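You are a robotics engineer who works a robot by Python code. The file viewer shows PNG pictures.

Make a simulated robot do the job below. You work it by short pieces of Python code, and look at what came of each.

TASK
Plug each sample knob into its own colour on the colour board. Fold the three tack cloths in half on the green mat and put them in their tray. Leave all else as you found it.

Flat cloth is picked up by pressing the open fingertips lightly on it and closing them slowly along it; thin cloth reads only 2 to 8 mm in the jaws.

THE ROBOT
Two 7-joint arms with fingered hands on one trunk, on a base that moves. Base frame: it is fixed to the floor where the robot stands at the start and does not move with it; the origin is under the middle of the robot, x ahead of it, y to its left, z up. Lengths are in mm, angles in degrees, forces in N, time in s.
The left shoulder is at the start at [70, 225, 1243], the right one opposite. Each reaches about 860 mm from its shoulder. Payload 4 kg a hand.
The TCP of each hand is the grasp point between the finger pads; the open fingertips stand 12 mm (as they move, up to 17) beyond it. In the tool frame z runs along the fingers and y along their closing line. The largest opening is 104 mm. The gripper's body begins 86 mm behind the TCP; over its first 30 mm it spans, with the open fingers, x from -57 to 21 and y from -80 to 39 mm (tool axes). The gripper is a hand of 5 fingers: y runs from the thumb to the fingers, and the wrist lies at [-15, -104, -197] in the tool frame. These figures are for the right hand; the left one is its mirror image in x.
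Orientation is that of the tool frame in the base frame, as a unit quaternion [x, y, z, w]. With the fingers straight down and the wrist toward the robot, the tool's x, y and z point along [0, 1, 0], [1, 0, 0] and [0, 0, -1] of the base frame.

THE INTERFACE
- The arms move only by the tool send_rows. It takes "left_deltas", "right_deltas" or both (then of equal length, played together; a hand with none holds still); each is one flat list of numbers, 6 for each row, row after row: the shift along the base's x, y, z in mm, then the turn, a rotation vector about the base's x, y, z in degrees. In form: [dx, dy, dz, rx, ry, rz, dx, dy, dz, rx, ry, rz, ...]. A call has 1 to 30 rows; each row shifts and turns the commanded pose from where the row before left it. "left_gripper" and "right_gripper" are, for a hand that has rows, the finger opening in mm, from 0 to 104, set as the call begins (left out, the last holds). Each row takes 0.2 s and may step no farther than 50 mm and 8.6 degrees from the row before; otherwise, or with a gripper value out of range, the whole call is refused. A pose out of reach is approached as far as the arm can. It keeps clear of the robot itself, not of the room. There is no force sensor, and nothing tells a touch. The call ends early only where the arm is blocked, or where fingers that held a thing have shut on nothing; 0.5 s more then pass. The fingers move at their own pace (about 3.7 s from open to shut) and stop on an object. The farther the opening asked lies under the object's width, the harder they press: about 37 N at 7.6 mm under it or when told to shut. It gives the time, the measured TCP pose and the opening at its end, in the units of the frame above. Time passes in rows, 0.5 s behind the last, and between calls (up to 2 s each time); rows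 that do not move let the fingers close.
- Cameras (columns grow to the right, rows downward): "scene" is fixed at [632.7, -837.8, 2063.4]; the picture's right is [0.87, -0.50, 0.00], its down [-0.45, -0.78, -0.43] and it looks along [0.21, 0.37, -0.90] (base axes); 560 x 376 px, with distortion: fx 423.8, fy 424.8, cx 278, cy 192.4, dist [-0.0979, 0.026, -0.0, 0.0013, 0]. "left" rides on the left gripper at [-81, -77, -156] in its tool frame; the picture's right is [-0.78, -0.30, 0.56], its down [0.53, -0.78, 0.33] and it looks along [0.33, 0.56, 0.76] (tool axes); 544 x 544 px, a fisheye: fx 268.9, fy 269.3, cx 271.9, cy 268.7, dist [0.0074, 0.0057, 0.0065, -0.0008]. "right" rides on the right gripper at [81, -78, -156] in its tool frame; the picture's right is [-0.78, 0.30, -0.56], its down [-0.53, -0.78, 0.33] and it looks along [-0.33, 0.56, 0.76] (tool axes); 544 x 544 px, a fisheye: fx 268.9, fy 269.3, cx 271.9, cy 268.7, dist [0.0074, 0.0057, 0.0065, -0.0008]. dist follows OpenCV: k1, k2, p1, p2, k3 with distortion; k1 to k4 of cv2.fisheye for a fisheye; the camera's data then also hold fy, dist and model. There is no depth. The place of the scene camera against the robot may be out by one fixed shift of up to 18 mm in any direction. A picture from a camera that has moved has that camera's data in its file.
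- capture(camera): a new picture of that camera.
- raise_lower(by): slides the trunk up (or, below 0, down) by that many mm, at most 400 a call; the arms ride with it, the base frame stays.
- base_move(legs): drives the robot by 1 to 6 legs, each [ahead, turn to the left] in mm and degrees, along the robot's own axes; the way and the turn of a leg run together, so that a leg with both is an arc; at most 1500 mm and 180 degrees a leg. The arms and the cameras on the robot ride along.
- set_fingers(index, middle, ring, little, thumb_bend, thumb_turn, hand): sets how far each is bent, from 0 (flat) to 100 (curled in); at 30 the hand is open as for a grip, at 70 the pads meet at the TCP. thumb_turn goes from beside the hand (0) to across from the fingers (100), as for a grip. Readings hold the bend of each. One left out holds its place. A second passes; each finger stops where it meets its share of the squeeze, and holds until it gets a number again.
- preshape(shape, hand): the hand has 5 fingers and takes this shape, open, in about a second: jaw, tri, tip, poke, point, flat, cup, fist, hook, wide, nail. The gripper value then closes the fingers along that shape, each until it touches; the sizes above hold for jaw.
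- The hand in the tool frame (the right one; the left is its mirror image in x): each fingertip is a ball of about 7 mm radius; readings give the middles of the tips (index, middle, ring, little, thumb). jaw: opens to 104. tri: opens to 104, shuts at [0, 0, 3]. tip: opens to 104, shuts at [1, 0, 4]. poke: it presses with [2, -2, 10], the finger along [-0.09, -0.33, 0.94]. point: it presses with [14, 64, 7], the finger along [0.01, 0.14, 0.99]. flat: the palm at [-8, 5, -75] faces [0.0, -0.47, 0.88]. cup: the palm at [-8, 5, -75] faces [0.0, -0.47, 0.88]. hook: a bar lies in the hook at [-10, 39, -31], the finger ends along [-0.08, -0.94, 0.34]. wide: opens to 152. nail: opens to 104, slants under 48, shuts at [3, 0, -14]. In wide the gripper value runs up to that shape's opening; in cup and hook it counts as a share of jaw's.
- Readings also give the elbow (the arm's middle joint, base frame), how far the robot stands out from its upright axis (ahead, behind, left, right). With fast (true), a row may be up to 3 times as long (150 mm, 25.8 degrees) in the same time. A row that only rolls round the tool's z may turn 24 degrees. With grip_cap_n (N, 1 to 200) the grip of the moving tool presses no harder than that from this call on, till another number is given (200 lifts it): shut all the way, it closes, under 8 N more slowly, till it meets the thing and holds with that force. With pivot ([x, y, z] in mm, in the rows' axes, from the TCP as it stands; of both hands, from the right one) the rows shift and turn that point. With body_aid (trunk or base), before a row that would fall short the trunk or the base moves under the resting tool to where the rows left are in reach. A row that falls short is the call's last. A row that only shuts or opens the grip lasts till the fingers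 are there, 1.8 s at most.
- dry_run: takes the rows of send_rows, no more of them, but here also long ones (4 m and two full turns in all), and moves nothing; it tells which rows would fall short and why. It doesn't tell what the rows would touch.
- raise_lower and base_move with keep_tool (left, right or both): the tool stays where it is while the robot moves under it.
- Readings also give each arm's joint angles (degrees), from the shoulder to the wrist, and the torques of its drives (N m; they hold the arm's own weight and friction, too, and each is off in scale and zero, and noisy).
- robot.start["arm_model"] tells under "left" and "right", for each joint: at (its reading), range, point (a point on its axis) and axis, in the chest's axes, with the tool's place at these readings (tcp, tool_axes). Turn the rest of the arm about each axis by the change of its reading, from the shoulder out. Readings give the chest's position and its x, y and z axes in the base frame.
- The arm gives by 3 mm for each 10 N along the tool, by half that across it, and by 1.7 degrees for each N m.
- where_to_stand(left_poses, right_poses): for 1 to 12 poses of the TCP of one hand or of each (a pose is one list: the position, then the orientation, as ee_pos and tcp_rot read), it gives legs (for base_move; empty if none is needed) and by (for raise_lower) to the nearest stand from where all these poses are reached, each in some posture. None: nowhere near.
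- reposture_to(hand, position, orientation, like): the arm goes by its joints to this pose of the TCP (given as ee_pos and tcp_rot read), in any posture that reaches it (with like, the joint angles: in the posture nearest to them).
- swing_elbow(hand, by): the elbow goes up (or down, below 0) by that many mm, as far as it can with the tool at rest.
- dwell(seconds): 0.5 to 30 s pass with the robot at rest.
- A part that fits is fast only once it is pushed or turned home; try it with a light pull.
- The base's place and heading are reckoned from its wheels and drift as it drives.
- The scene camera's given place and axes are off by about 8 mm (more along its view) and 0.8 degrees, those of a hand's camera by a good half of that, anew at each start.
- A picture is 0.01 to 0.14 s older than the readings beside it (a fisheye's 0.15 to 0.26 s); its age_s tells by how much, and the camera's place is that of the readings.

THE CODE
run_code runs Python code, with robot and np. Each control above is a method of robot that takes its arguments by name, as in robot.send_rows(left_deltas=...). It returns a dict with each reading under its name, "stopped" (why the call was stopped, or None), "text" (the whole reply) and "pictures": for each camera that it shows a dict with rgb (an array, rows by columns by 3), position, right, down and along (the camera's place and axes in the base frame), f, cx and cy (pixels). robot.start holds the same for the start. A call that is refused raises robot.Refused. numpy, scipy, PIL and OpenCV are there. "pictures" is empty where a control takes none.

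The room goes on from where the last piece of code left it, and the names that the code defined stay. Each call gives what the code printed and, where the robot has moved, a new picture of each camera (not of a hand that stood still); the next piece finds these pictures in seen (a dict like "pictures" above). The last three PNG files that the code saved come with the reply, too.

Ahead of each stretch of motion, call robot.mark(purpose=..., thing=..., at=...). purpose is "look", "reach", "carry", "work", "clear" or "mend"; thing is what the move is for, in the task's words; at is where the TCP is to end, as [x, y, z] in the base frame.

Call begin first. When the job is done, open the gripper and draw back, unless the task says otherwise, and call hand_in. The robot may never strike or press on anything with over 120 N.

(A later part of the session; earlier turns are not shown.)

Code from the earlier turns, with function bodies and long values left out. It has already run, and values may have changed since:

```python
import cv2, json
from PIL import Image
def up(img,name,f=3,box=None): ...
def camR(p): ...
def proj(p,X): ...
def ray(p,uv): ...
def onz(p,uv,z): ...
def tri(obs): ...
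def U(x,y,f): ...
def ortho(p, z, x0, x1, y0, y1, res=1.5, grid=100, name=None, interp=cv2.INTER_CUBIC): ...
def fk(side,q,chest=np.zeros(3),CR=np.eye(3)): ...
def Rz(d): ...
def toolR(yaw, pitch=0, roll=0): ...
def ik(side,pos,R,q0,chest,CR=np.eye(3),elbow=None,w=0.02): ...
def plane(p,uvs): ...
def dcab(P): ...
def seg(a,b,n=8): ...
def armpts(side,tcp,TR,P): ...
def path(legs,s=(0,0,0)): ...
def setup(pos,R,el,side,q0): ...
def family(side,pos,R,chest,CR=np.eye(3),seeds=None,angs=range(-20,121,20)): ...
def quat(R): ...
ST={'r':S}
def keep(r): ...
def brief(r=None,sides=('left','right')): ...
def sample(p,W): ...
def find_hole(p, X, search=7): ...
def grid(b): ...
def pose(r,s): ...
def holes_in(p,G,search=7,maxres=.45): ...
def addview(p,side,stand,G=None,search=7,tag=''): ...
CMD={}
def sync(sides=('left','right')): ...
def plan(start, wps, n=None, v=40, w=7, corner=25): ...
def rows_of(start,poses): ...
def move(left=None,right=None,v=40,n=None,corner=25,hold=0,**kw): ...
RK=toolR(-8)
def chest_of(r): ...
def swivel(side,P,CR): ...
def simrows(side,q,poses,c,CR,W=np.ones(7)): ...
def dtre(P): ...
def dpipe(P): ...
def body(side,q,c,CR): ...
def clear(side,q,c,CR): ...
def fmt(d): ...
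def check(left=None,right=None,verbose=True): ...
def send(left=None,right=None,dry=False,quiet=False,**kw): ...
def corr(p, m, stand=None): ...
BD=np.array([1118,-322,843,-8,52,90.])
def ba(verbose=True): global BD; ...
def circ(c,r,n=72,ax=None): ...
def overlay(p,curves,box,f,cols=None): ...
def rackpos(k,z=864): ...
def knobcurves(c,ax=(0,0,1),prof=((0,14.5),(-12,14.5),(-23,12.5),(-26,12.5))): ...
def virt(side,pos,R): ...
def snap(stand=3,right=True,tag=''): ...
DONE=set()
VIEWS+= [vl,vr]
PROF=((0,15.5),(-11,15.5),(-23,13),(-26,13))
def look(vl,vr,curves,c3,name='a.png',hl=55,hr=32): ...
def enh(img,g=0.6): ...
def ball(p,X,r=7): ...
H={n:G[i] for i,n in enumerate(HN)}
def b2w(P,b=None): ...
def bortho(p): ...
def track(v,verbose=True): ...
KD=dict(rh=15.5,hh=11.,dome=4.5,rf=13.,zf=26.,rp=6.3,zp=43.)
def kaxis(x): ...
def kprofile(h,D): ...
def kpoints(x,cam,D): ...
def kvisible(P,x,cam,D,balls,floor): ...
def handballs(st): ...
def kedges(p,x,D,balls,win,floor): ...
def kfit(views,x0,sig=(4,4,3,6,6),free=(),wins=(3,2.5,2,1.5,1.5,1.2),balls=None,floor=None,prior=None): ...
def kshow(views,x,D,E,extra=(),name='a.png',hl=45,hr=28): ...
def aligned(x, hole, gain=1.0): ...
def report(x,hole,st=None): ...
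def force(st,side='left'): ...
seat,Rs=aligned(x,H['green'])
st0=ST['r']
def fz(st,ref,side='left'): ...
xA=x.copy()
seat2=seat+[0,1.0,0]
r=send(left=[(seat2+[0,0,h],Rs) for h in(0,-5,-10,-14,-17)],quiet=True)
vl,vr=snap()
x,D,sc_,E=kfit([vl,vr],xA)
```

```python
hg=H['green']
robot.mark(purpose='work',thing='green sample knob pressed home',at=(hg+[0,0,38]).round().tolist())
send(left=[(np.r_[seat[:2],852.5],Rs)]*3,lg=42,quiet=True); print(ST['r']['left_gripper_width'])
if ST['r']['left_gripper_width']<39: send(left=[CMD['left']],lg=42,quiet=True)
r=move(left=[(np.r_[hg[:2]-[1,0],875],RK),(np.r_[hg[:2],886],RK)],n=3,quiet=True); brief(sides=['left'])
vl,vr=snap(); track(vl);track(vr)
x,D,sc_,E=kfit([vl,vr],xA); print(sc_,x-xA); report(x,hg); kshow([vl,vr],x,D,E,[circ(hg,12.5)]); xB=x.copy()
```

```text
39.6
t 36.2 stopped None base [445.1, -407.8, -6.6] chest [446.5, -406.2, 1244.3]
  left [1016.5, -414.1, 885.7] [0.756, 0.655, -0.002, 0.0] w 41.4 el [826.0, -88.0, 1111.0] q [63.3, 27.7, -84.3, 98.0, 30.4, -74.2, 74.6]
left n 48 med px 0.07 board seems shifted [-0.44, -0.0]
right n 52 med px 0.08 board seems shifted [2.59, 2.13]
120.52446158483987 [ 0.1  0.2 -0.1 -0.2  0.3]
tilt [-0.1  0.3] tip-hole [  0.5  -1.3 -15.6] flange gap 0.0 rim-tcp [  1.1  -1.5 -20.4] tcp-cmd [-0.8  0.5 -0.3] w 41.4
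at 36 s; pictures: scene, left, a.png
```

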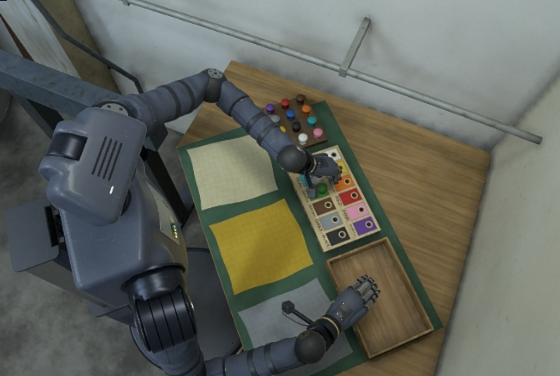

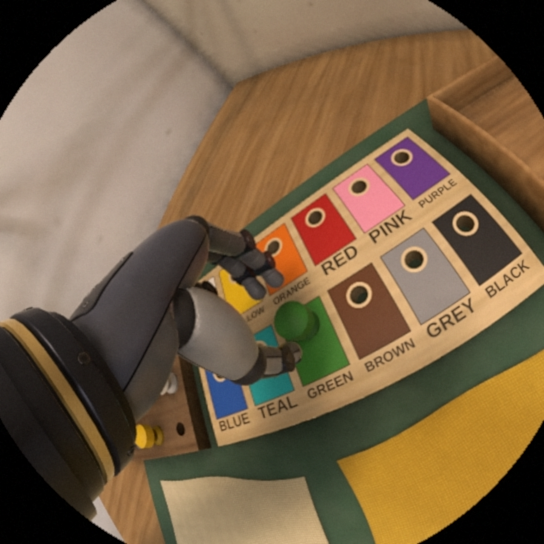

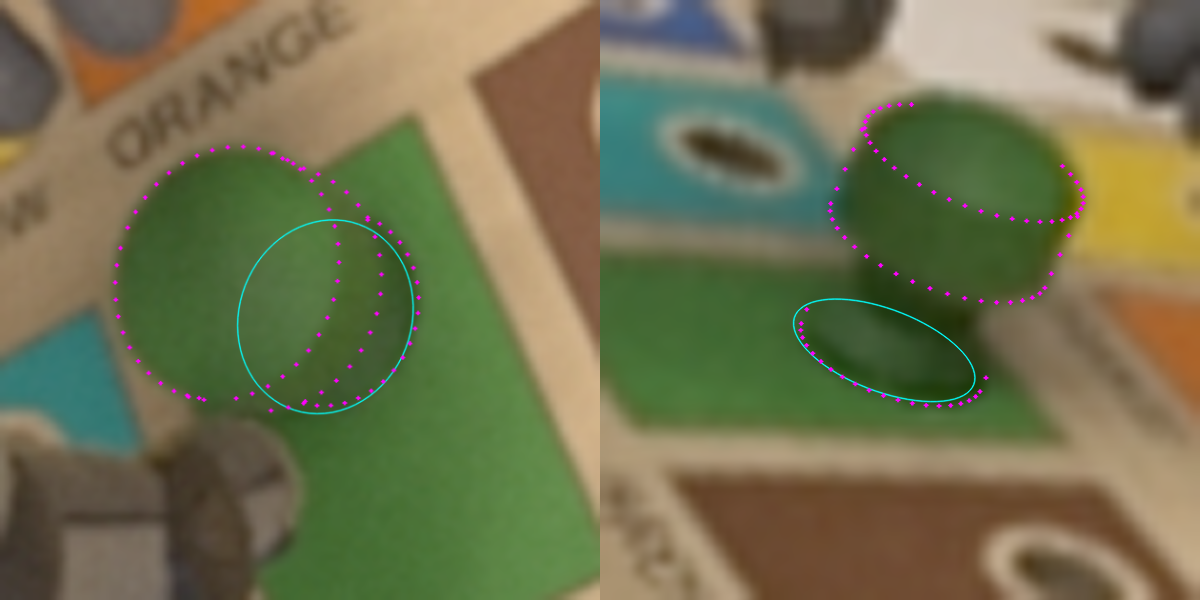

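```python
for v in VIEWS[4:]: track(v,False)
for v in VIEWS[:4]: v['trk']=v['cal']
for k,ids in(('green',(1,3,5,6)),('white',(1,3,4,5,7)),('pink',(1,2,3,5,7))):
    vs=[VIEWS[i] for i in ids]
    x,D,sc_,E=kfit(vs,np.r_[rackpos(k,864.5),0,0],sig=(3,3,3,.5,.5),balls=[],floor=838); print(k,np.round(x,2).tolist(),round(sc_))
print('on board',np.round(xB,2).tolist(),BD[2])
p=vl['trk']; up(enh(p['rgb']),'a.png',10,(140,390,240,480))
print(tri([(VIEWS[2]['trk'],U(722,1250,5)+[200,170]),(VIEWS[3]['trk'],U(343,660,9)+[105,0]),(VIEWS[1]['trk'],U(520,700,11)+[175,10]),(VIEWS[4]['trk'],U(1180,960,7)+[180,240]),(VIEWS[6]['trk'],U(876,805,7)+[220,230])]))
for z in(836,838,840): print(z,onz(p,[[180.5,429.5]],z),onz(VIEWS[6]['trk'],U(876,805,7)+[220,230],z))
```

```text
green [999.13, -221.3, 865.18, 0.2, 0.06] 233
white [1054.4, -229.48, 866.43, -2.97, -4.06] 254
pink [1110.55, -236.77, 866.03, -2.59, -2.44] 257
on board [1017.64, -415.63, 865.26, -0.13, 0.3] 838.5463965025544
(array([ 967.9, -240. ,  838.7]), [array([0.3, 0.1]), array([-0.2, -0.2]), array([0.2, 0.3]), array([-0.4, -0. ]), array([-0.3,  0. ])])
836 [[ 999.2 -218.7  836. ]] [[ 968.5 -239.6  836. ]]
838 [[ 998.5 -221.3  838. ]] [[ 968. -240.  838.]]
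840 [[ 997.8 -223.8  840. ]] [[ 967.4 -240.5  840. ]]
at 36 s; pictures: a.png
```

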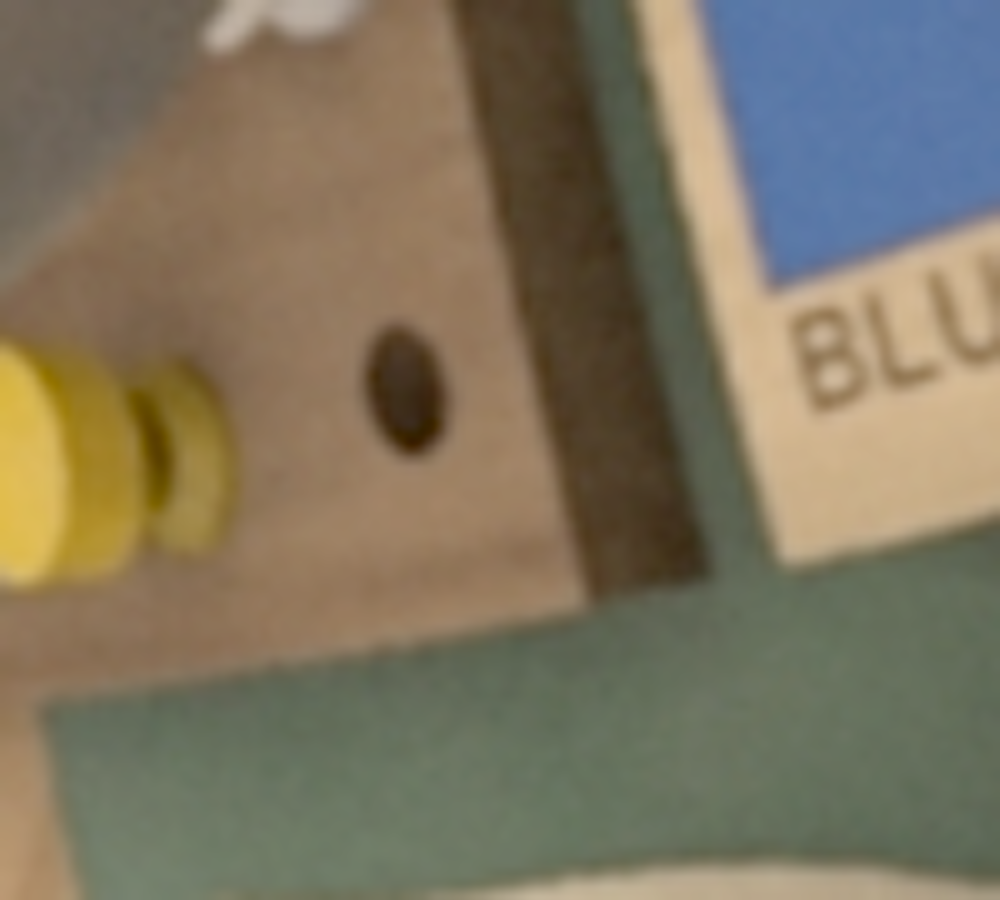

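```python
stF=ST['r']; top=np.r_[xB[:2]+[0.3,0.3],886]
r=send(left=[CMD['left']],lg=0,quiet=True); print(r['left_gripper_width'],r['left_fingertips'])
r=send(left=[(np.r_[top[:2],z],RK) for z in(881,876,871,866,861)],quiet=True); brief(sides=['left']); print(r['left_fingertips'],fz(r,stF))
vl,vr=snap(); track(vl);track(vr)
x,D,sc_,E=kfit([vl,vr],xB); print(sc_,x-xB); report(x,hg); kshow([vl,vr],x,D,E,[circ(hg,12.5)]);
```

```text
0.0 [[-8.7, 4.9, 4.0], [9.4, 1.9, 4.3], [24.8, -7.0, -56.5], [35.8, -7.8, -62.0], [0.6, -4.0, 1.5]]
t 39.8 stopped None base [445.1, -407.8, -6.6] chest [442.0, -405.4, 1244.6]
  left [1020.6, -416.2, 880.8] [0.756, 0.655, 0.003, 0.009] w 0.0 el [825.0, -91.0, 1105.0] q [62.3, 27.0, -84.1, 96.1, 28.6, -72.7, 74.5]
[[-10.6, 2.7, 3.1], [9.1, 0.8, 1.9], [24.7, -4.3, -63.6], [37.7, -5.7, -69.8], [-0.1, 1.7, -1.1]] [ 0.9  3.4 35.8]
left n 51 med px 0.06 board seems shifted [-0.81, 0.63]
right n 54 med px 0.09 board seems shifted [1.86, 2.07]
106.56543689814708 [-1.5  0.  -0.2  0.6 -0.2]
tilt [0.4 0.1] tip-hole [ -1.4  -1.1 -15.8] flange gap -0.2 rim-tcp [ -4.4   0.6 -15.7] tcp-cmd [ 2.7 -0.9 19.8] w 0.0
at 40 s; pictures: scene, right, left, a.png
```

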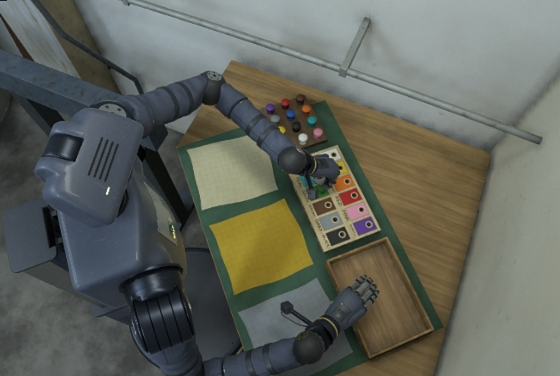

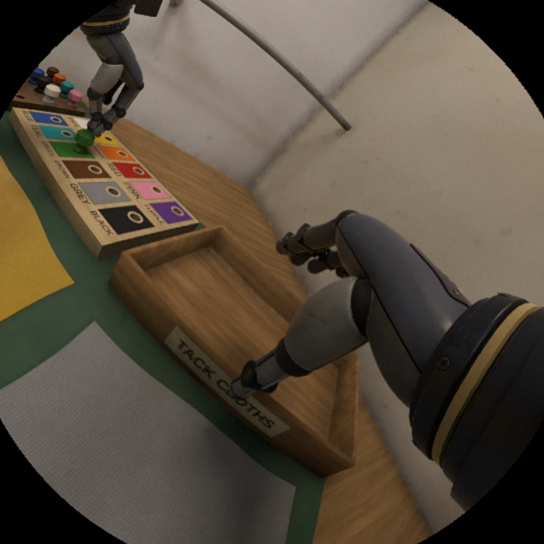

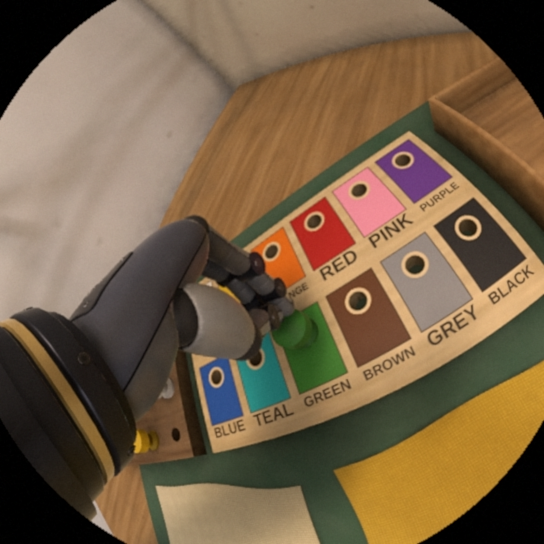

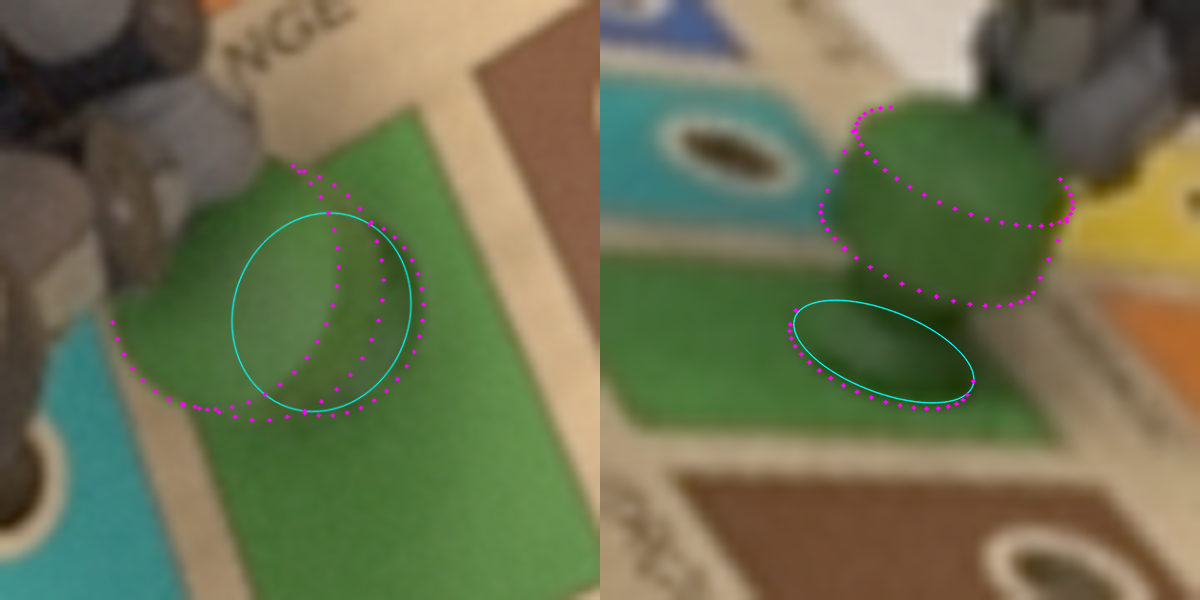

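```python
DONE.add('green')
RACK=np.array([999.0,-221.3,-8.0,56.1,50.0])
OFF=np.array([2.3,-1.8,0]); ZG=865.5; OPEN=41
def reach(k,ztr=893,lead=None,R=None,zg=None):
    R=RK if R is None else R; p0=CMD['left'][0]; g=rackpos(k,ZG if zg is None else zg)-OFF
    robot.mark(purpose='reach',thing=f'{k} sample knob',at=g.round().tolist())
    ps=plan(CMD['left'],[(np.r_[p0[:2],max(p0[2]+2,886)],None)],2) if lead is None else lead
    d=g[:2]-p0[:2]; mid=np.r_[p0[:2]+d*.25,ztr+6]
    ps=ps+plan(ps[-1],[(mid,None),(np.r_[g[:2],ztr],R)],v=38,corner=12)
    ps=ps+[(np.r_[g[:2],z],R) for z in(min(ztr-4,884),873,g[2])]
    return send(left=ps,lg=OPEN)
def grab(cap=15):
    r=send(left=[CMD['left']],lg=14,grip_cap_n=cap,quiet=True); print('grip',r['left_gripper_width'],[r['left_fingertips'][i] for i in(0,1,4)]); return r
def carry(k,zc=920,via=None,off=None):
    p0,R=CMD['left']; tgt=np.r_[(H[k]-(OFF if off is None else off))[:2],891]
    robot.mark(purpose='carry',thing=f'{k} sample knob',at=np.r_[tgt[:2],865].round().tolist())
    ps=[(p0+[0,0,h],R) for h in(5,14,24)]
    d=tgt[:2]-p0[:2]; u=d/np.linalg.norm(d)
    wp=[(np.r_[p0[:2]+u*10,zc],RK)] if via is None else via
    ps+=plan(ps[-1],wp+[(np.r_[tgt[:2]-u*6,zc],RK),(tgt,RK)],v=36,corner=12)
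    return send(left=ps)
def measure(k,guess=(2.5,-2,1),show=True,name='a.png'):
    global vl,vr
    vl,vr=snap(); track(vl,False);track(vr,False); t,R=pose(ST['r'],'left'); best=None; pr_=np.r_[t+guess,0,0]
    for d in([0,0,0],[2,0,0],[-2,0,0],[0,2,0],[0,-2,0],[0,0,2]):
        o=kfit([vl,vr],pr_+np.r_[d,0,0],sig=(3,3,2,4,4),prior=pr_)
        if best is None or o[2]>best[2]: best=o
    x,D,sc_,E=best; print(k,'score',round(sc_),'board shift',vl.get('shift',np.zeros(3))[:2].round(1)); report(x,H[k])
    im=kshow([vl,vr],x,D,E,[circ(H[k],7.1)],name=name if show else None)
    return x
p0=CMD['left'][0]
lead=[(np.r_[p0[:2],z],RK) for z in(870,880,889)]
robot.mark(purpose='reach',thing='white sample knob',at=rackpos('white',865).round().tolist())
send(left=lead,quiet=True)
r=reach('white',lead=[(np.r_[p0[:2]+[0,3],894],RK)]); brief(sides=['left'])
vl,vr=snap(); track(vl); track(vr)
look(vl,vr,knobcurves(rackpos('white',865.2),prof=PROF),rackpos('white',855))
```

```text
left tre 119 pipe 93 cab 543 wall 185 table 76 lim 40 | el [ 760.8   35.  1141.1] sw 88
arms 223
t 43.6 stopped None base [445.1, -407.8, -6.6] chest [446.6, -406.1, 1242.5]
  left [1051.8, -226.7, 865.5] [0.756, 0.655, 0.0, -0.001] w 41.4 el [761.0, 36.0, 1141.0] q [61.4, 52.7, -83.6, 99.0, 37.6, -53.9, 60.3]
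left n 38 med px 0.04 board seems shifted [-0.37, -0.59]
right n 61 med px 0.08 board seems shifted [2.66, 2.37]
at 44 s; pictures: scene, right, left, a.png
```

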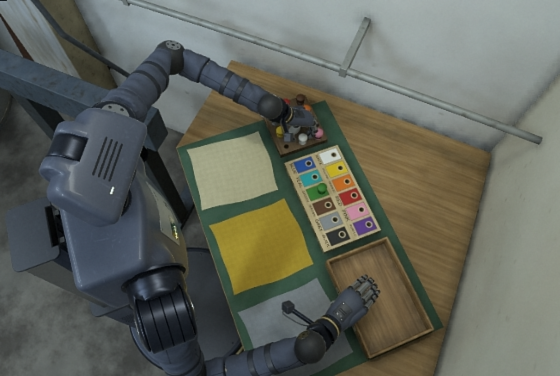

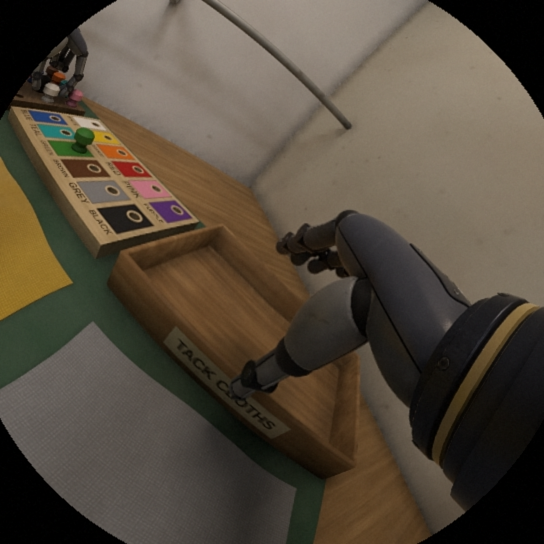

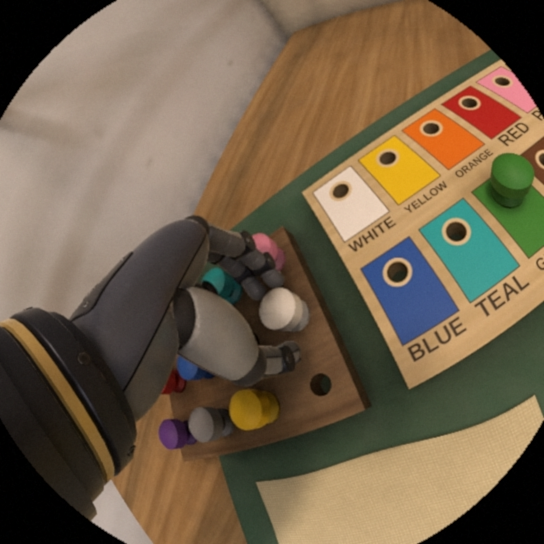

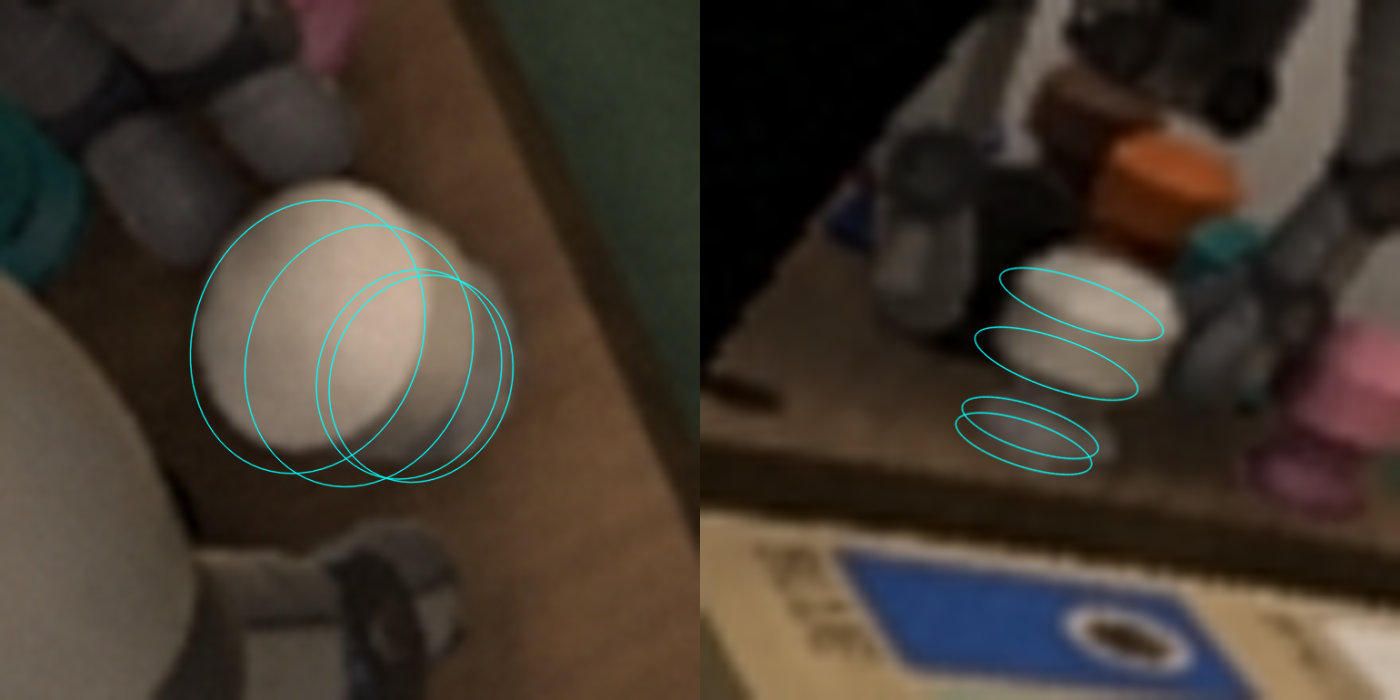

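```python
grab(); carry('white',zc=900); brief(sides=['left']); x=measure('white')
```

```text
grip 20.2 [[-8.3, 19.1, 5.5], [8.9, 15.5, 2.2], [1.6, -19.5, 3.3]]
left tre 121 pipe 91 cab 608 wall 185 table 80 lim 43 | el [ 824.   -54.3 1136.5] sw 82
arms 325
t 47.2 stopped None base [445.1, -407.8, -6.6] chest [446.4, -405.8, 1243.5]
  left [1118.4, -320.9, 890.7] [0.756, 0.655, 0.0, -0.001] w 20.2 el [823.0, -54.0, 1137.0] q [67.4, 34.2, -82.5, 81.8, 41.8, -58.6, 56.8]
white score 90 board shift [-1.1  0.3]
tilt [ 1.  -0.9] tip-hole [-0.1 -0.7  8.9] flange gap 24.5 rim-tcp [ 3.3 -4.2 -0.9] tcp-cmd [-0.4  1.1 -0.3] w 20.2
at 47 s; pictures: scene, left, a.png
```

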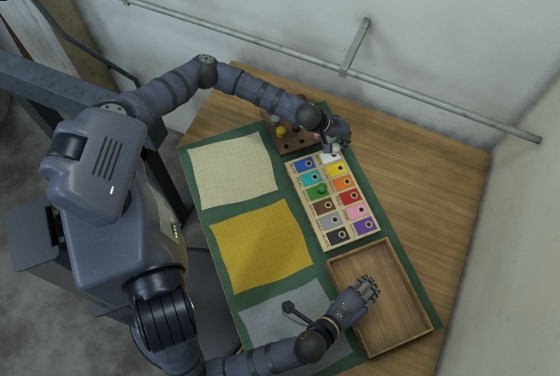

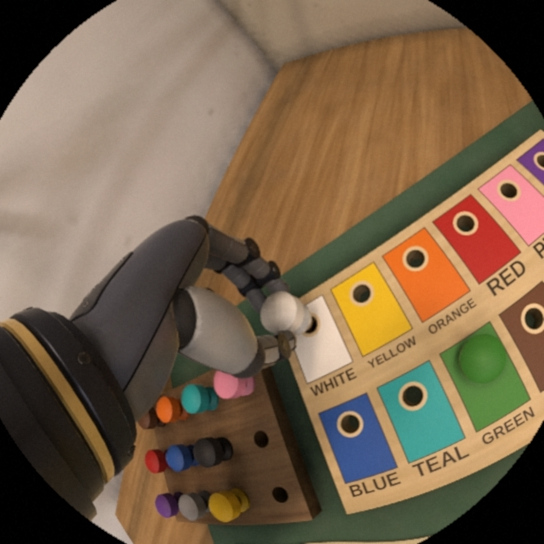

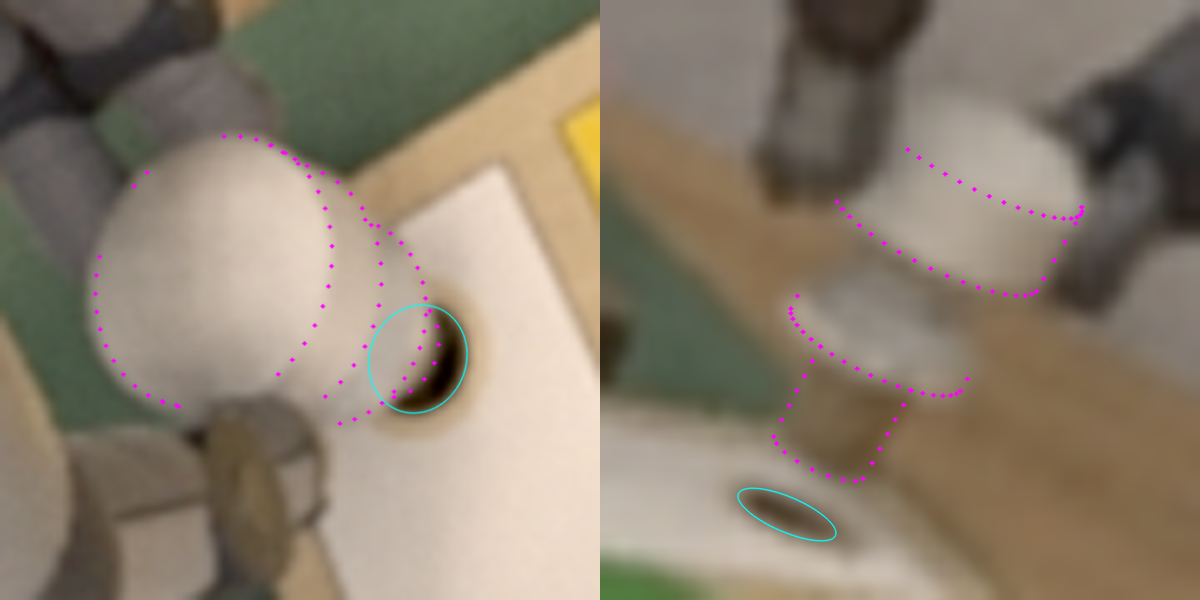

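```python
def insert(k,x,press=3.):
    seat,Rs=aligned(x,H[k]); stp=ST['r']; gap=CMD['left'][0][2]-seat[2]
    robot.mark(purpose='work',thing=f'{k} sample knob into its hole',at=seat.round().tolist())
    hs=[h for h in(27,21) if h<gap-2]+[17.5,14,8,2,-press]
    r=send(left=[(seat+[0,0,h],Rs) for h in hs],quiet=True)
    vl,vr=snap(); track(vl,False);track(vr,False); t,R=pose(r,'left')
    x2,D,sc_,E=kfit([vl,vr],np.r_[t+x[:3]-pose(stp,'left')[0]+[0,0,.5],0,0],sig=(2,2,2,3,3)); print('in:',k,round(sc_),'force',fz(r,stp).round()); report(x2,H[k])
    im=kshow([vl,vr],x2,D,E,[circ(H[k],12.5)],name='in.png')
    ok=(not r['stopped']) and abs(x2[2]-KD['zf']-H[k][2])<1.5 and t[2]-seat[2]<2 and np.hypot(*x2[3:])<4.5
    return ok,seat,Rs
def release(k,seat,Rs):
    robot.mark(purpose='clear',thing=f'{k} sample knob',at=(seat+[0,0,25]).round().tolist())
    r=send(left=[(seat+[0,0,-.5],Rs),(seat+[0,0,-.5],Rs)],lg=OPEN,quiet=True); DONE.add(k); print('open',r['left_gripper_width'])
    return r['left_gripper_width']>33
ok,seat,Rs=insert('white',x)
if ok and release('white',seat,Rs):
    reach('pink'); grab(); carry('pink',zc=920); x=measure('pink')
```

```text
in: white 91 force [1. 1. 3.]
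tilt [0.1 0. ] tip-hole [ -0.8  -0.7 -15.5] flange gap 0.1 rim-tcp [ 2.4 -3.8  0.2] tcp-cmd [-0.3 -0.1  1.7] w 20.5
open 35.3
left tre 128 pipe 83 cab 608 wall 145 table 75 lim 56 | el [ 787.9    2.5 1136.1] sw 86
arms 326
grip 24.8 [[-8.6, 20.7, 4.1], [8.9, 17.1, 3.0], [-0.3, -18.4, 2.1]]
left tre 128 pipe 78 cab 529 wall 145 table 81 lim 27 | el [ 848.7 -224.2 1125.2] sw 75
arms 128
pink score 84 board shift [-0.3 -2.1]
tilt [ 0.9 -1.7] tip-hole [-0.5  0.  12. ] flange gap 27.6 rim-tcp [ 2.7 -3.   1.4] tcp-cmd [-0.2 -0.   0.5] w 23.4
at 57 s; pictures: scene, left, in.png, a.png
```

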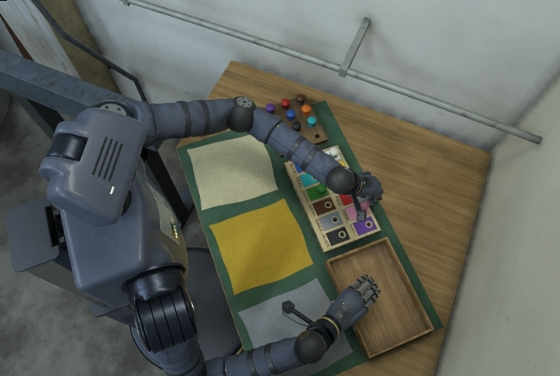

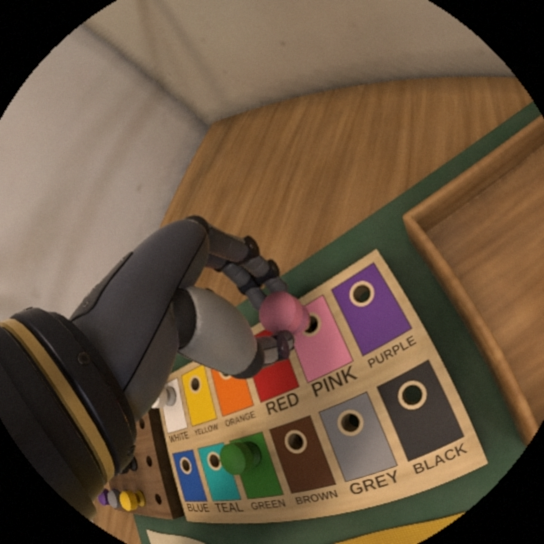

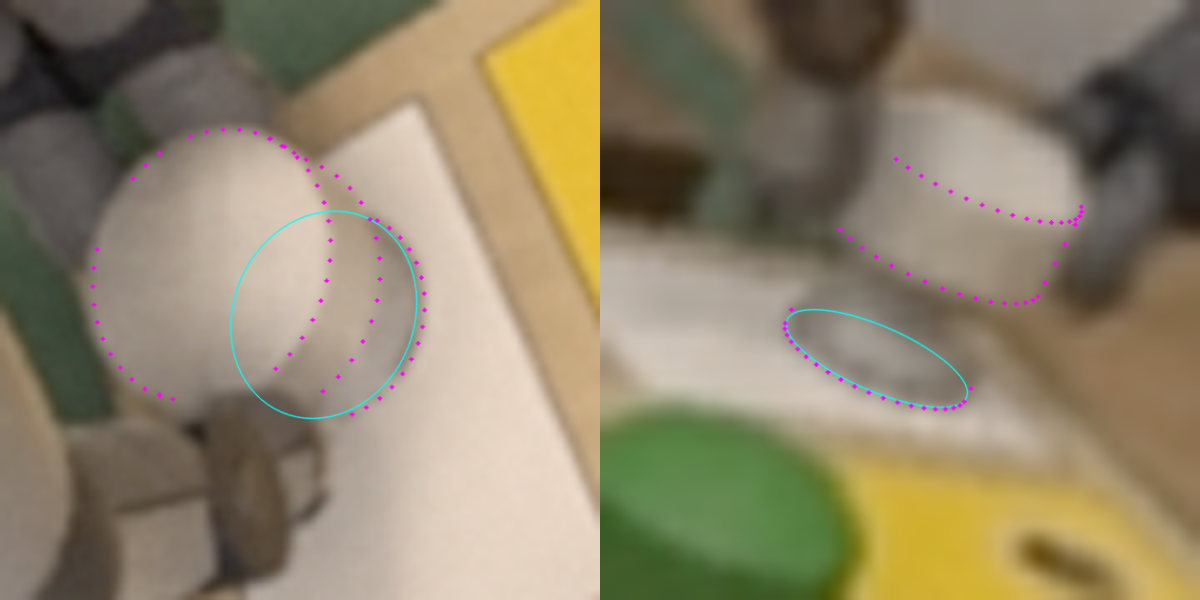

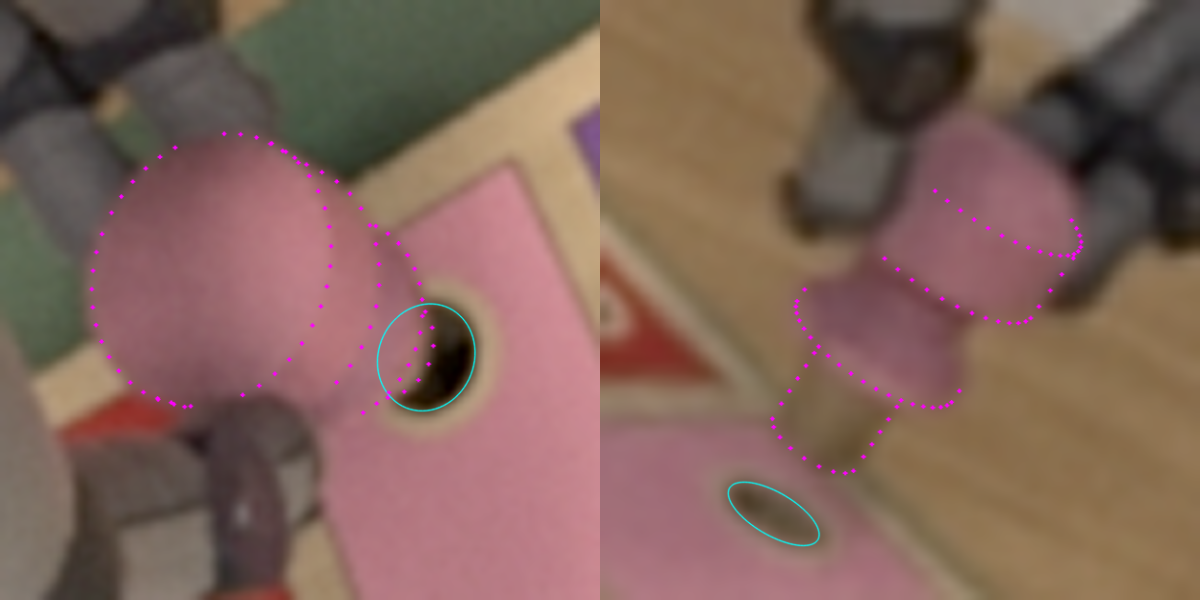

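```python
def cycle(k,nxt,**kw):
    global x,ok,seat,Rs
    ok,seat,Rs=insert(k,x)
    if ok and release(k,seat,Rs) and nxt:
        reach(nxt); r=grab()
        if r['left_gripper_width']<16: print('grip?'); return
        carry(nxt,**kw); x=measure(nxt)
cycle('pink','yellow',zc=922)
```

```text
in: pink 79 force [1. 0. 6.]
tilt [0.3 0.4] tip-hole [ -0.2  -0.5 -15.5] flange gap 0.1 rim-tcp [ 3.  -3.6  1.3] tcp-cmd [-0.5  0.4  3.7] w 24.8
open 38.2
left tre 125 pipe 94 cab 531 wall 188 table 76 lim 28 | el [ 710.1   82.2 1162.4] sw 94
arms 127
grip 22.3 [[-9.8, 17.9, 3.8], [8.7, 14.3, 3.3], [-0.2, -20.8, 2.2]]
left tre 128 pipe 89 cab 608 wall 188 table 81 lim 32 | el [ 837.3  -90.  1133.2] sw 81
arms 275
yellow score 98 board shift [-0.3 -0.1]
tilt [ 0.  -1.9] tip-hole [-0.8  1.1 13.2] flange gap 28.8 rim-tcp [ 2.1 -2.8  3.4] tcp-cmd [-0.6  0.7 -0.4] w 21.6
at 68 s; pictures: scene, left, in.png, a.png
```

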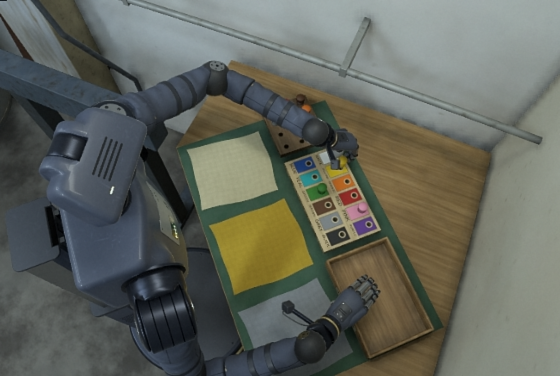

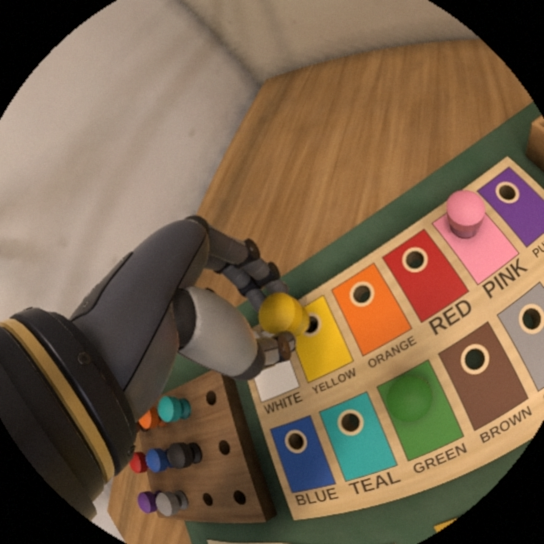

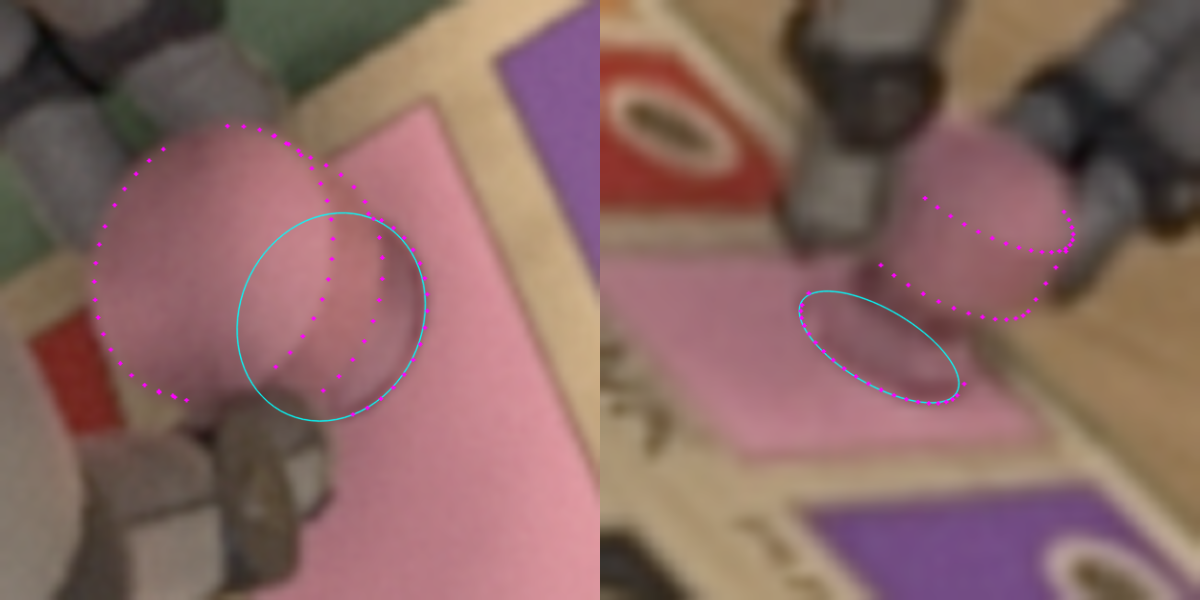

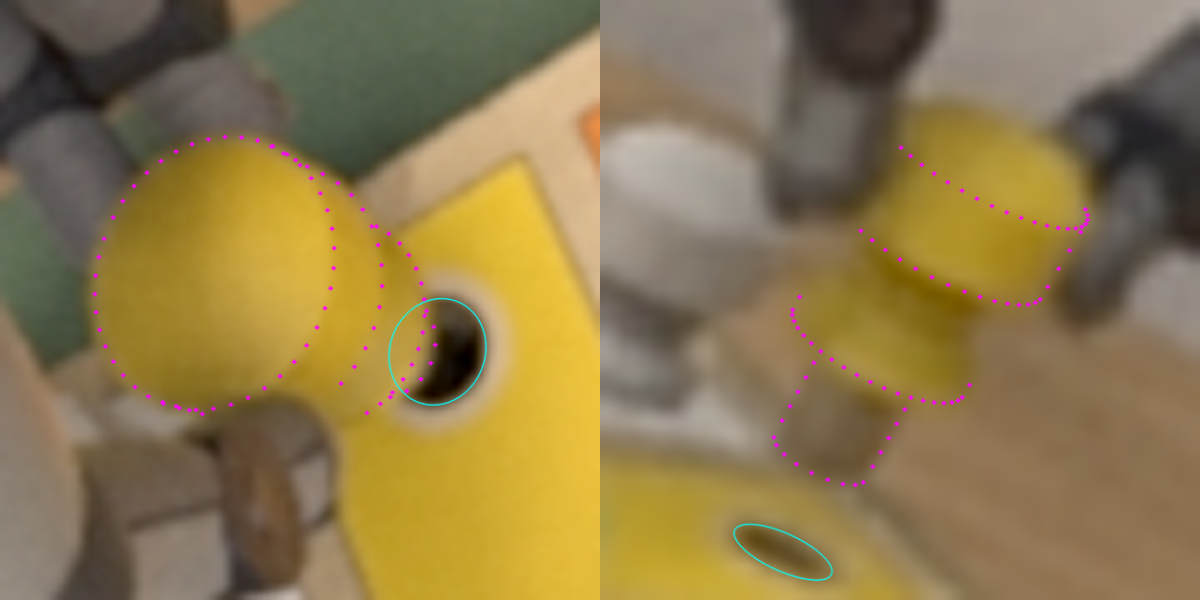

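```python
cycle('yellow','black',zc=922)
```

```text
in: yellow 89 force [-0.  1.  9.]
tilt [-0.3 -0. ] tip-hole [  0.1   0.2 -15.6] flange gap -0.0 rim-tcp [ 1.4 -2.3  1.5] tcp-cmd [0.1 0.5 4.6] w 21.6
open 35.6
left tre 127 pipe 86 cab 608 wall 149 table 76 lim 45 | el [ 743.2   56.3 1155.1] sw 92
arms 277
grip 26.3 [[-9.3, 21.5, 4.3], [8.5, 17.6, 3.3], [-0.1, -18.0, 1.2]]
left tre 128 pipe 80 cab 428 wall 149 table 81 lim 25 | el [ 842.1 -232.5 1110.8] sw 74
arms 76
black score 100 board shift [-0.5  0.3]
tilt [ 1.2 -0.5] tip-hole [-1.1 -1.6 10.5] flange gap 26.1 rim-tcp [ 3.  -4.3  0.9] tcp-cmd [-0.9  0.5 -0.6] w 25.6
at 79 s; pictures: scene, left, in.png, a.png
```

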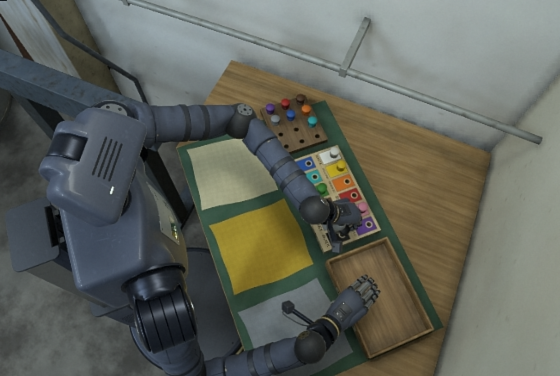

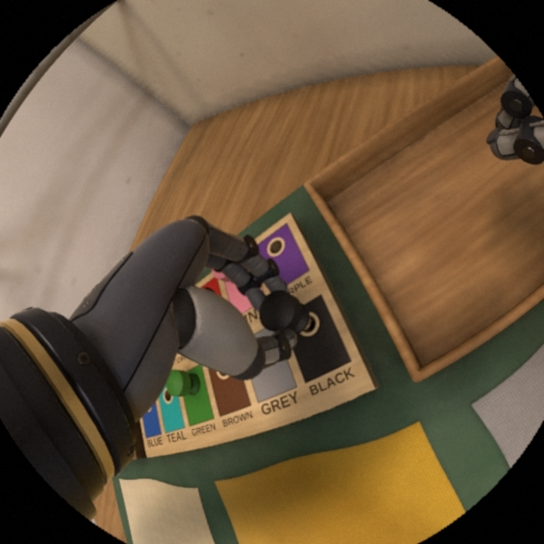

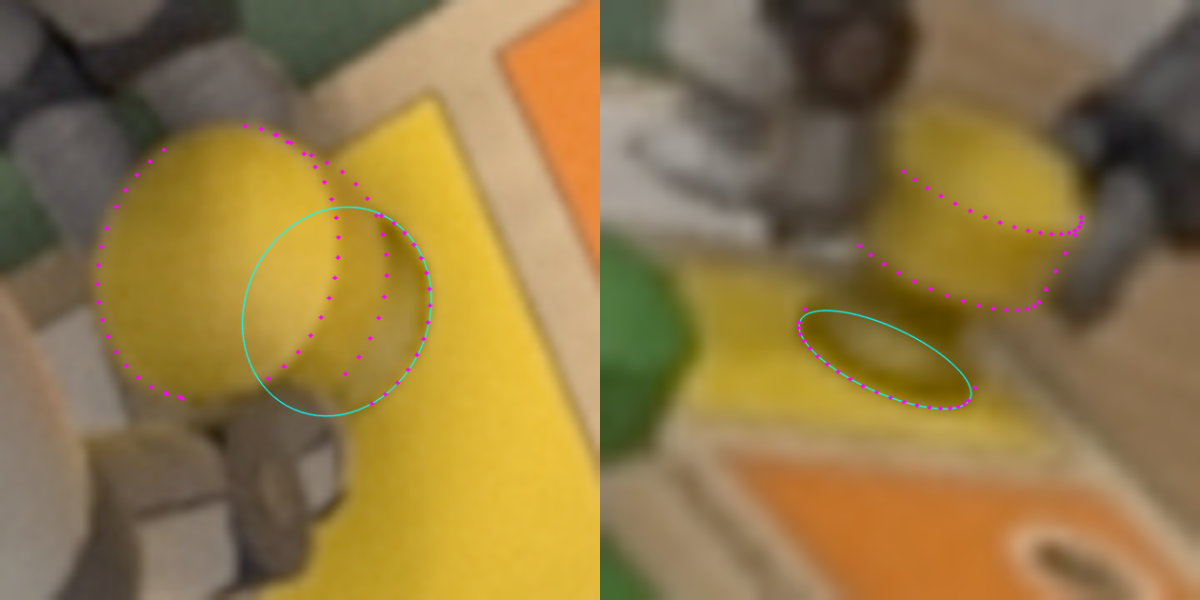

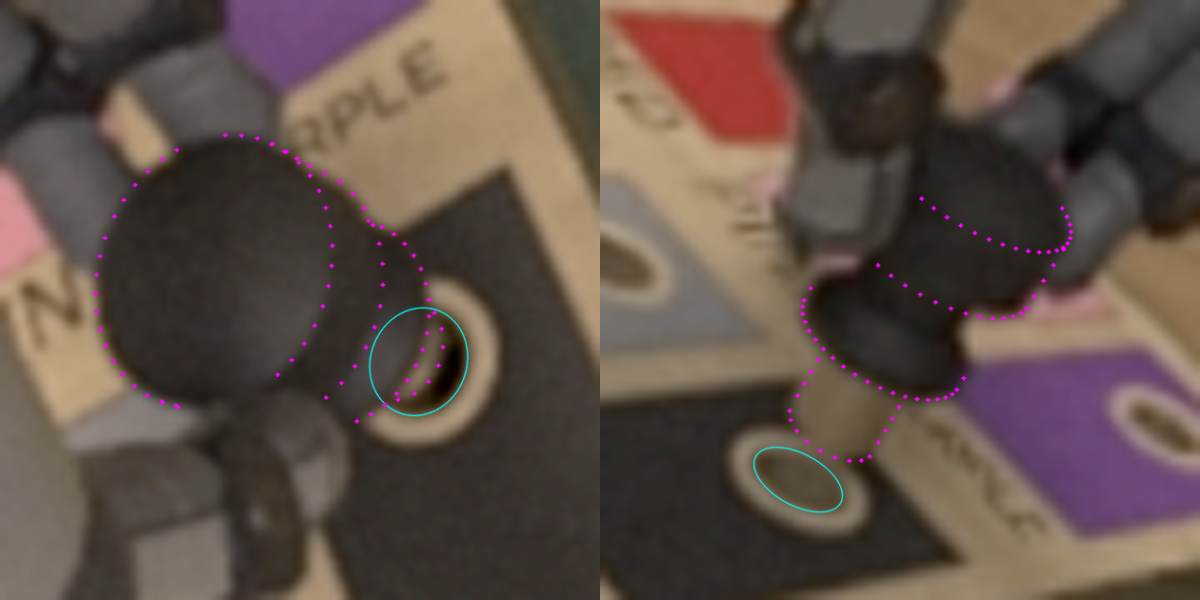

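```python
cycle('black','teal',zc=903)
def pipeline(pp,s): 
    a=np.radians(pp[2]); n=np.array([np.cos(a),np.sin(a)]); t=np.array([np.sin(a),-np.cos(a)])
    return np.c_[np.array([1050,-60])+n*pp[0]+np.outer(s,t),np.full(len(s),pp[1])],np.r_[t,0]
pp=np.array([0,1153,37.5,12.])
ims=[]
for i in(0,2,4,3):
    p=VIEWS[i]['cal']; L,t=pipeline(pp,np.arange(-500,780,20.)); cs=[]
    e=np.cross(L-p['position'],t); e/=np.linalg.norm(e,axis=1)[:,None]
    im=cv2.resize(p['rgb'],None,fx=1.5,fy=1.5)
    for sg in(-1,1):
        for q in proj(p,L+sg*pp[3]*e): cv2.circle(im,tuple(np.round((q+.5)*1.5-.5).astype(int)),1,(255,0,255),-1)
    ims.append(im[:520])
Image.fromarray(np.vstack([np.hstack(ims[:2]),np.hstack(ims[2:])])).save('b.png')
```

```text
in: black 86 force [ 4. -3.  4.]
tilt [-1.4 -0.1] tip-hole [  1.7  -0.3 -16. ] flange gap -0.4 rim-tcp [ 3.2 -3.7  1.3] tcp-cmd [-0.5 -0.4  1.8] w 25.6
open 37.8
left tre 135 pipe 53 cab 428 wall 110 table 76 lim 26 | el [ 776.8   23.9 1152.9] sw 91
arms 71
grip 23.4 [[-9.2, 20.8, 4.5], [9.0, 17.4, 3.7], [0.7, -18.2, 3.8]]
left tre 138 pipe 55 cab 581 wall 110 table 81 lim 41 | el [ 816.8  -42.6 1133.9] sw 83
arms 272
teal score 53 board shift [-4.  -2.2]
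tilt [-1.   4.2] tip-hole [-2.5 -4.9 16.2] flange gap 31.8 rim-tcp [-0.5 -3.9  6.6] tcp-cmd [-0.4  0.3 -0.7] w 24.5
at 90 s; pictures: scene, left, in.png, a.png, b.png
```

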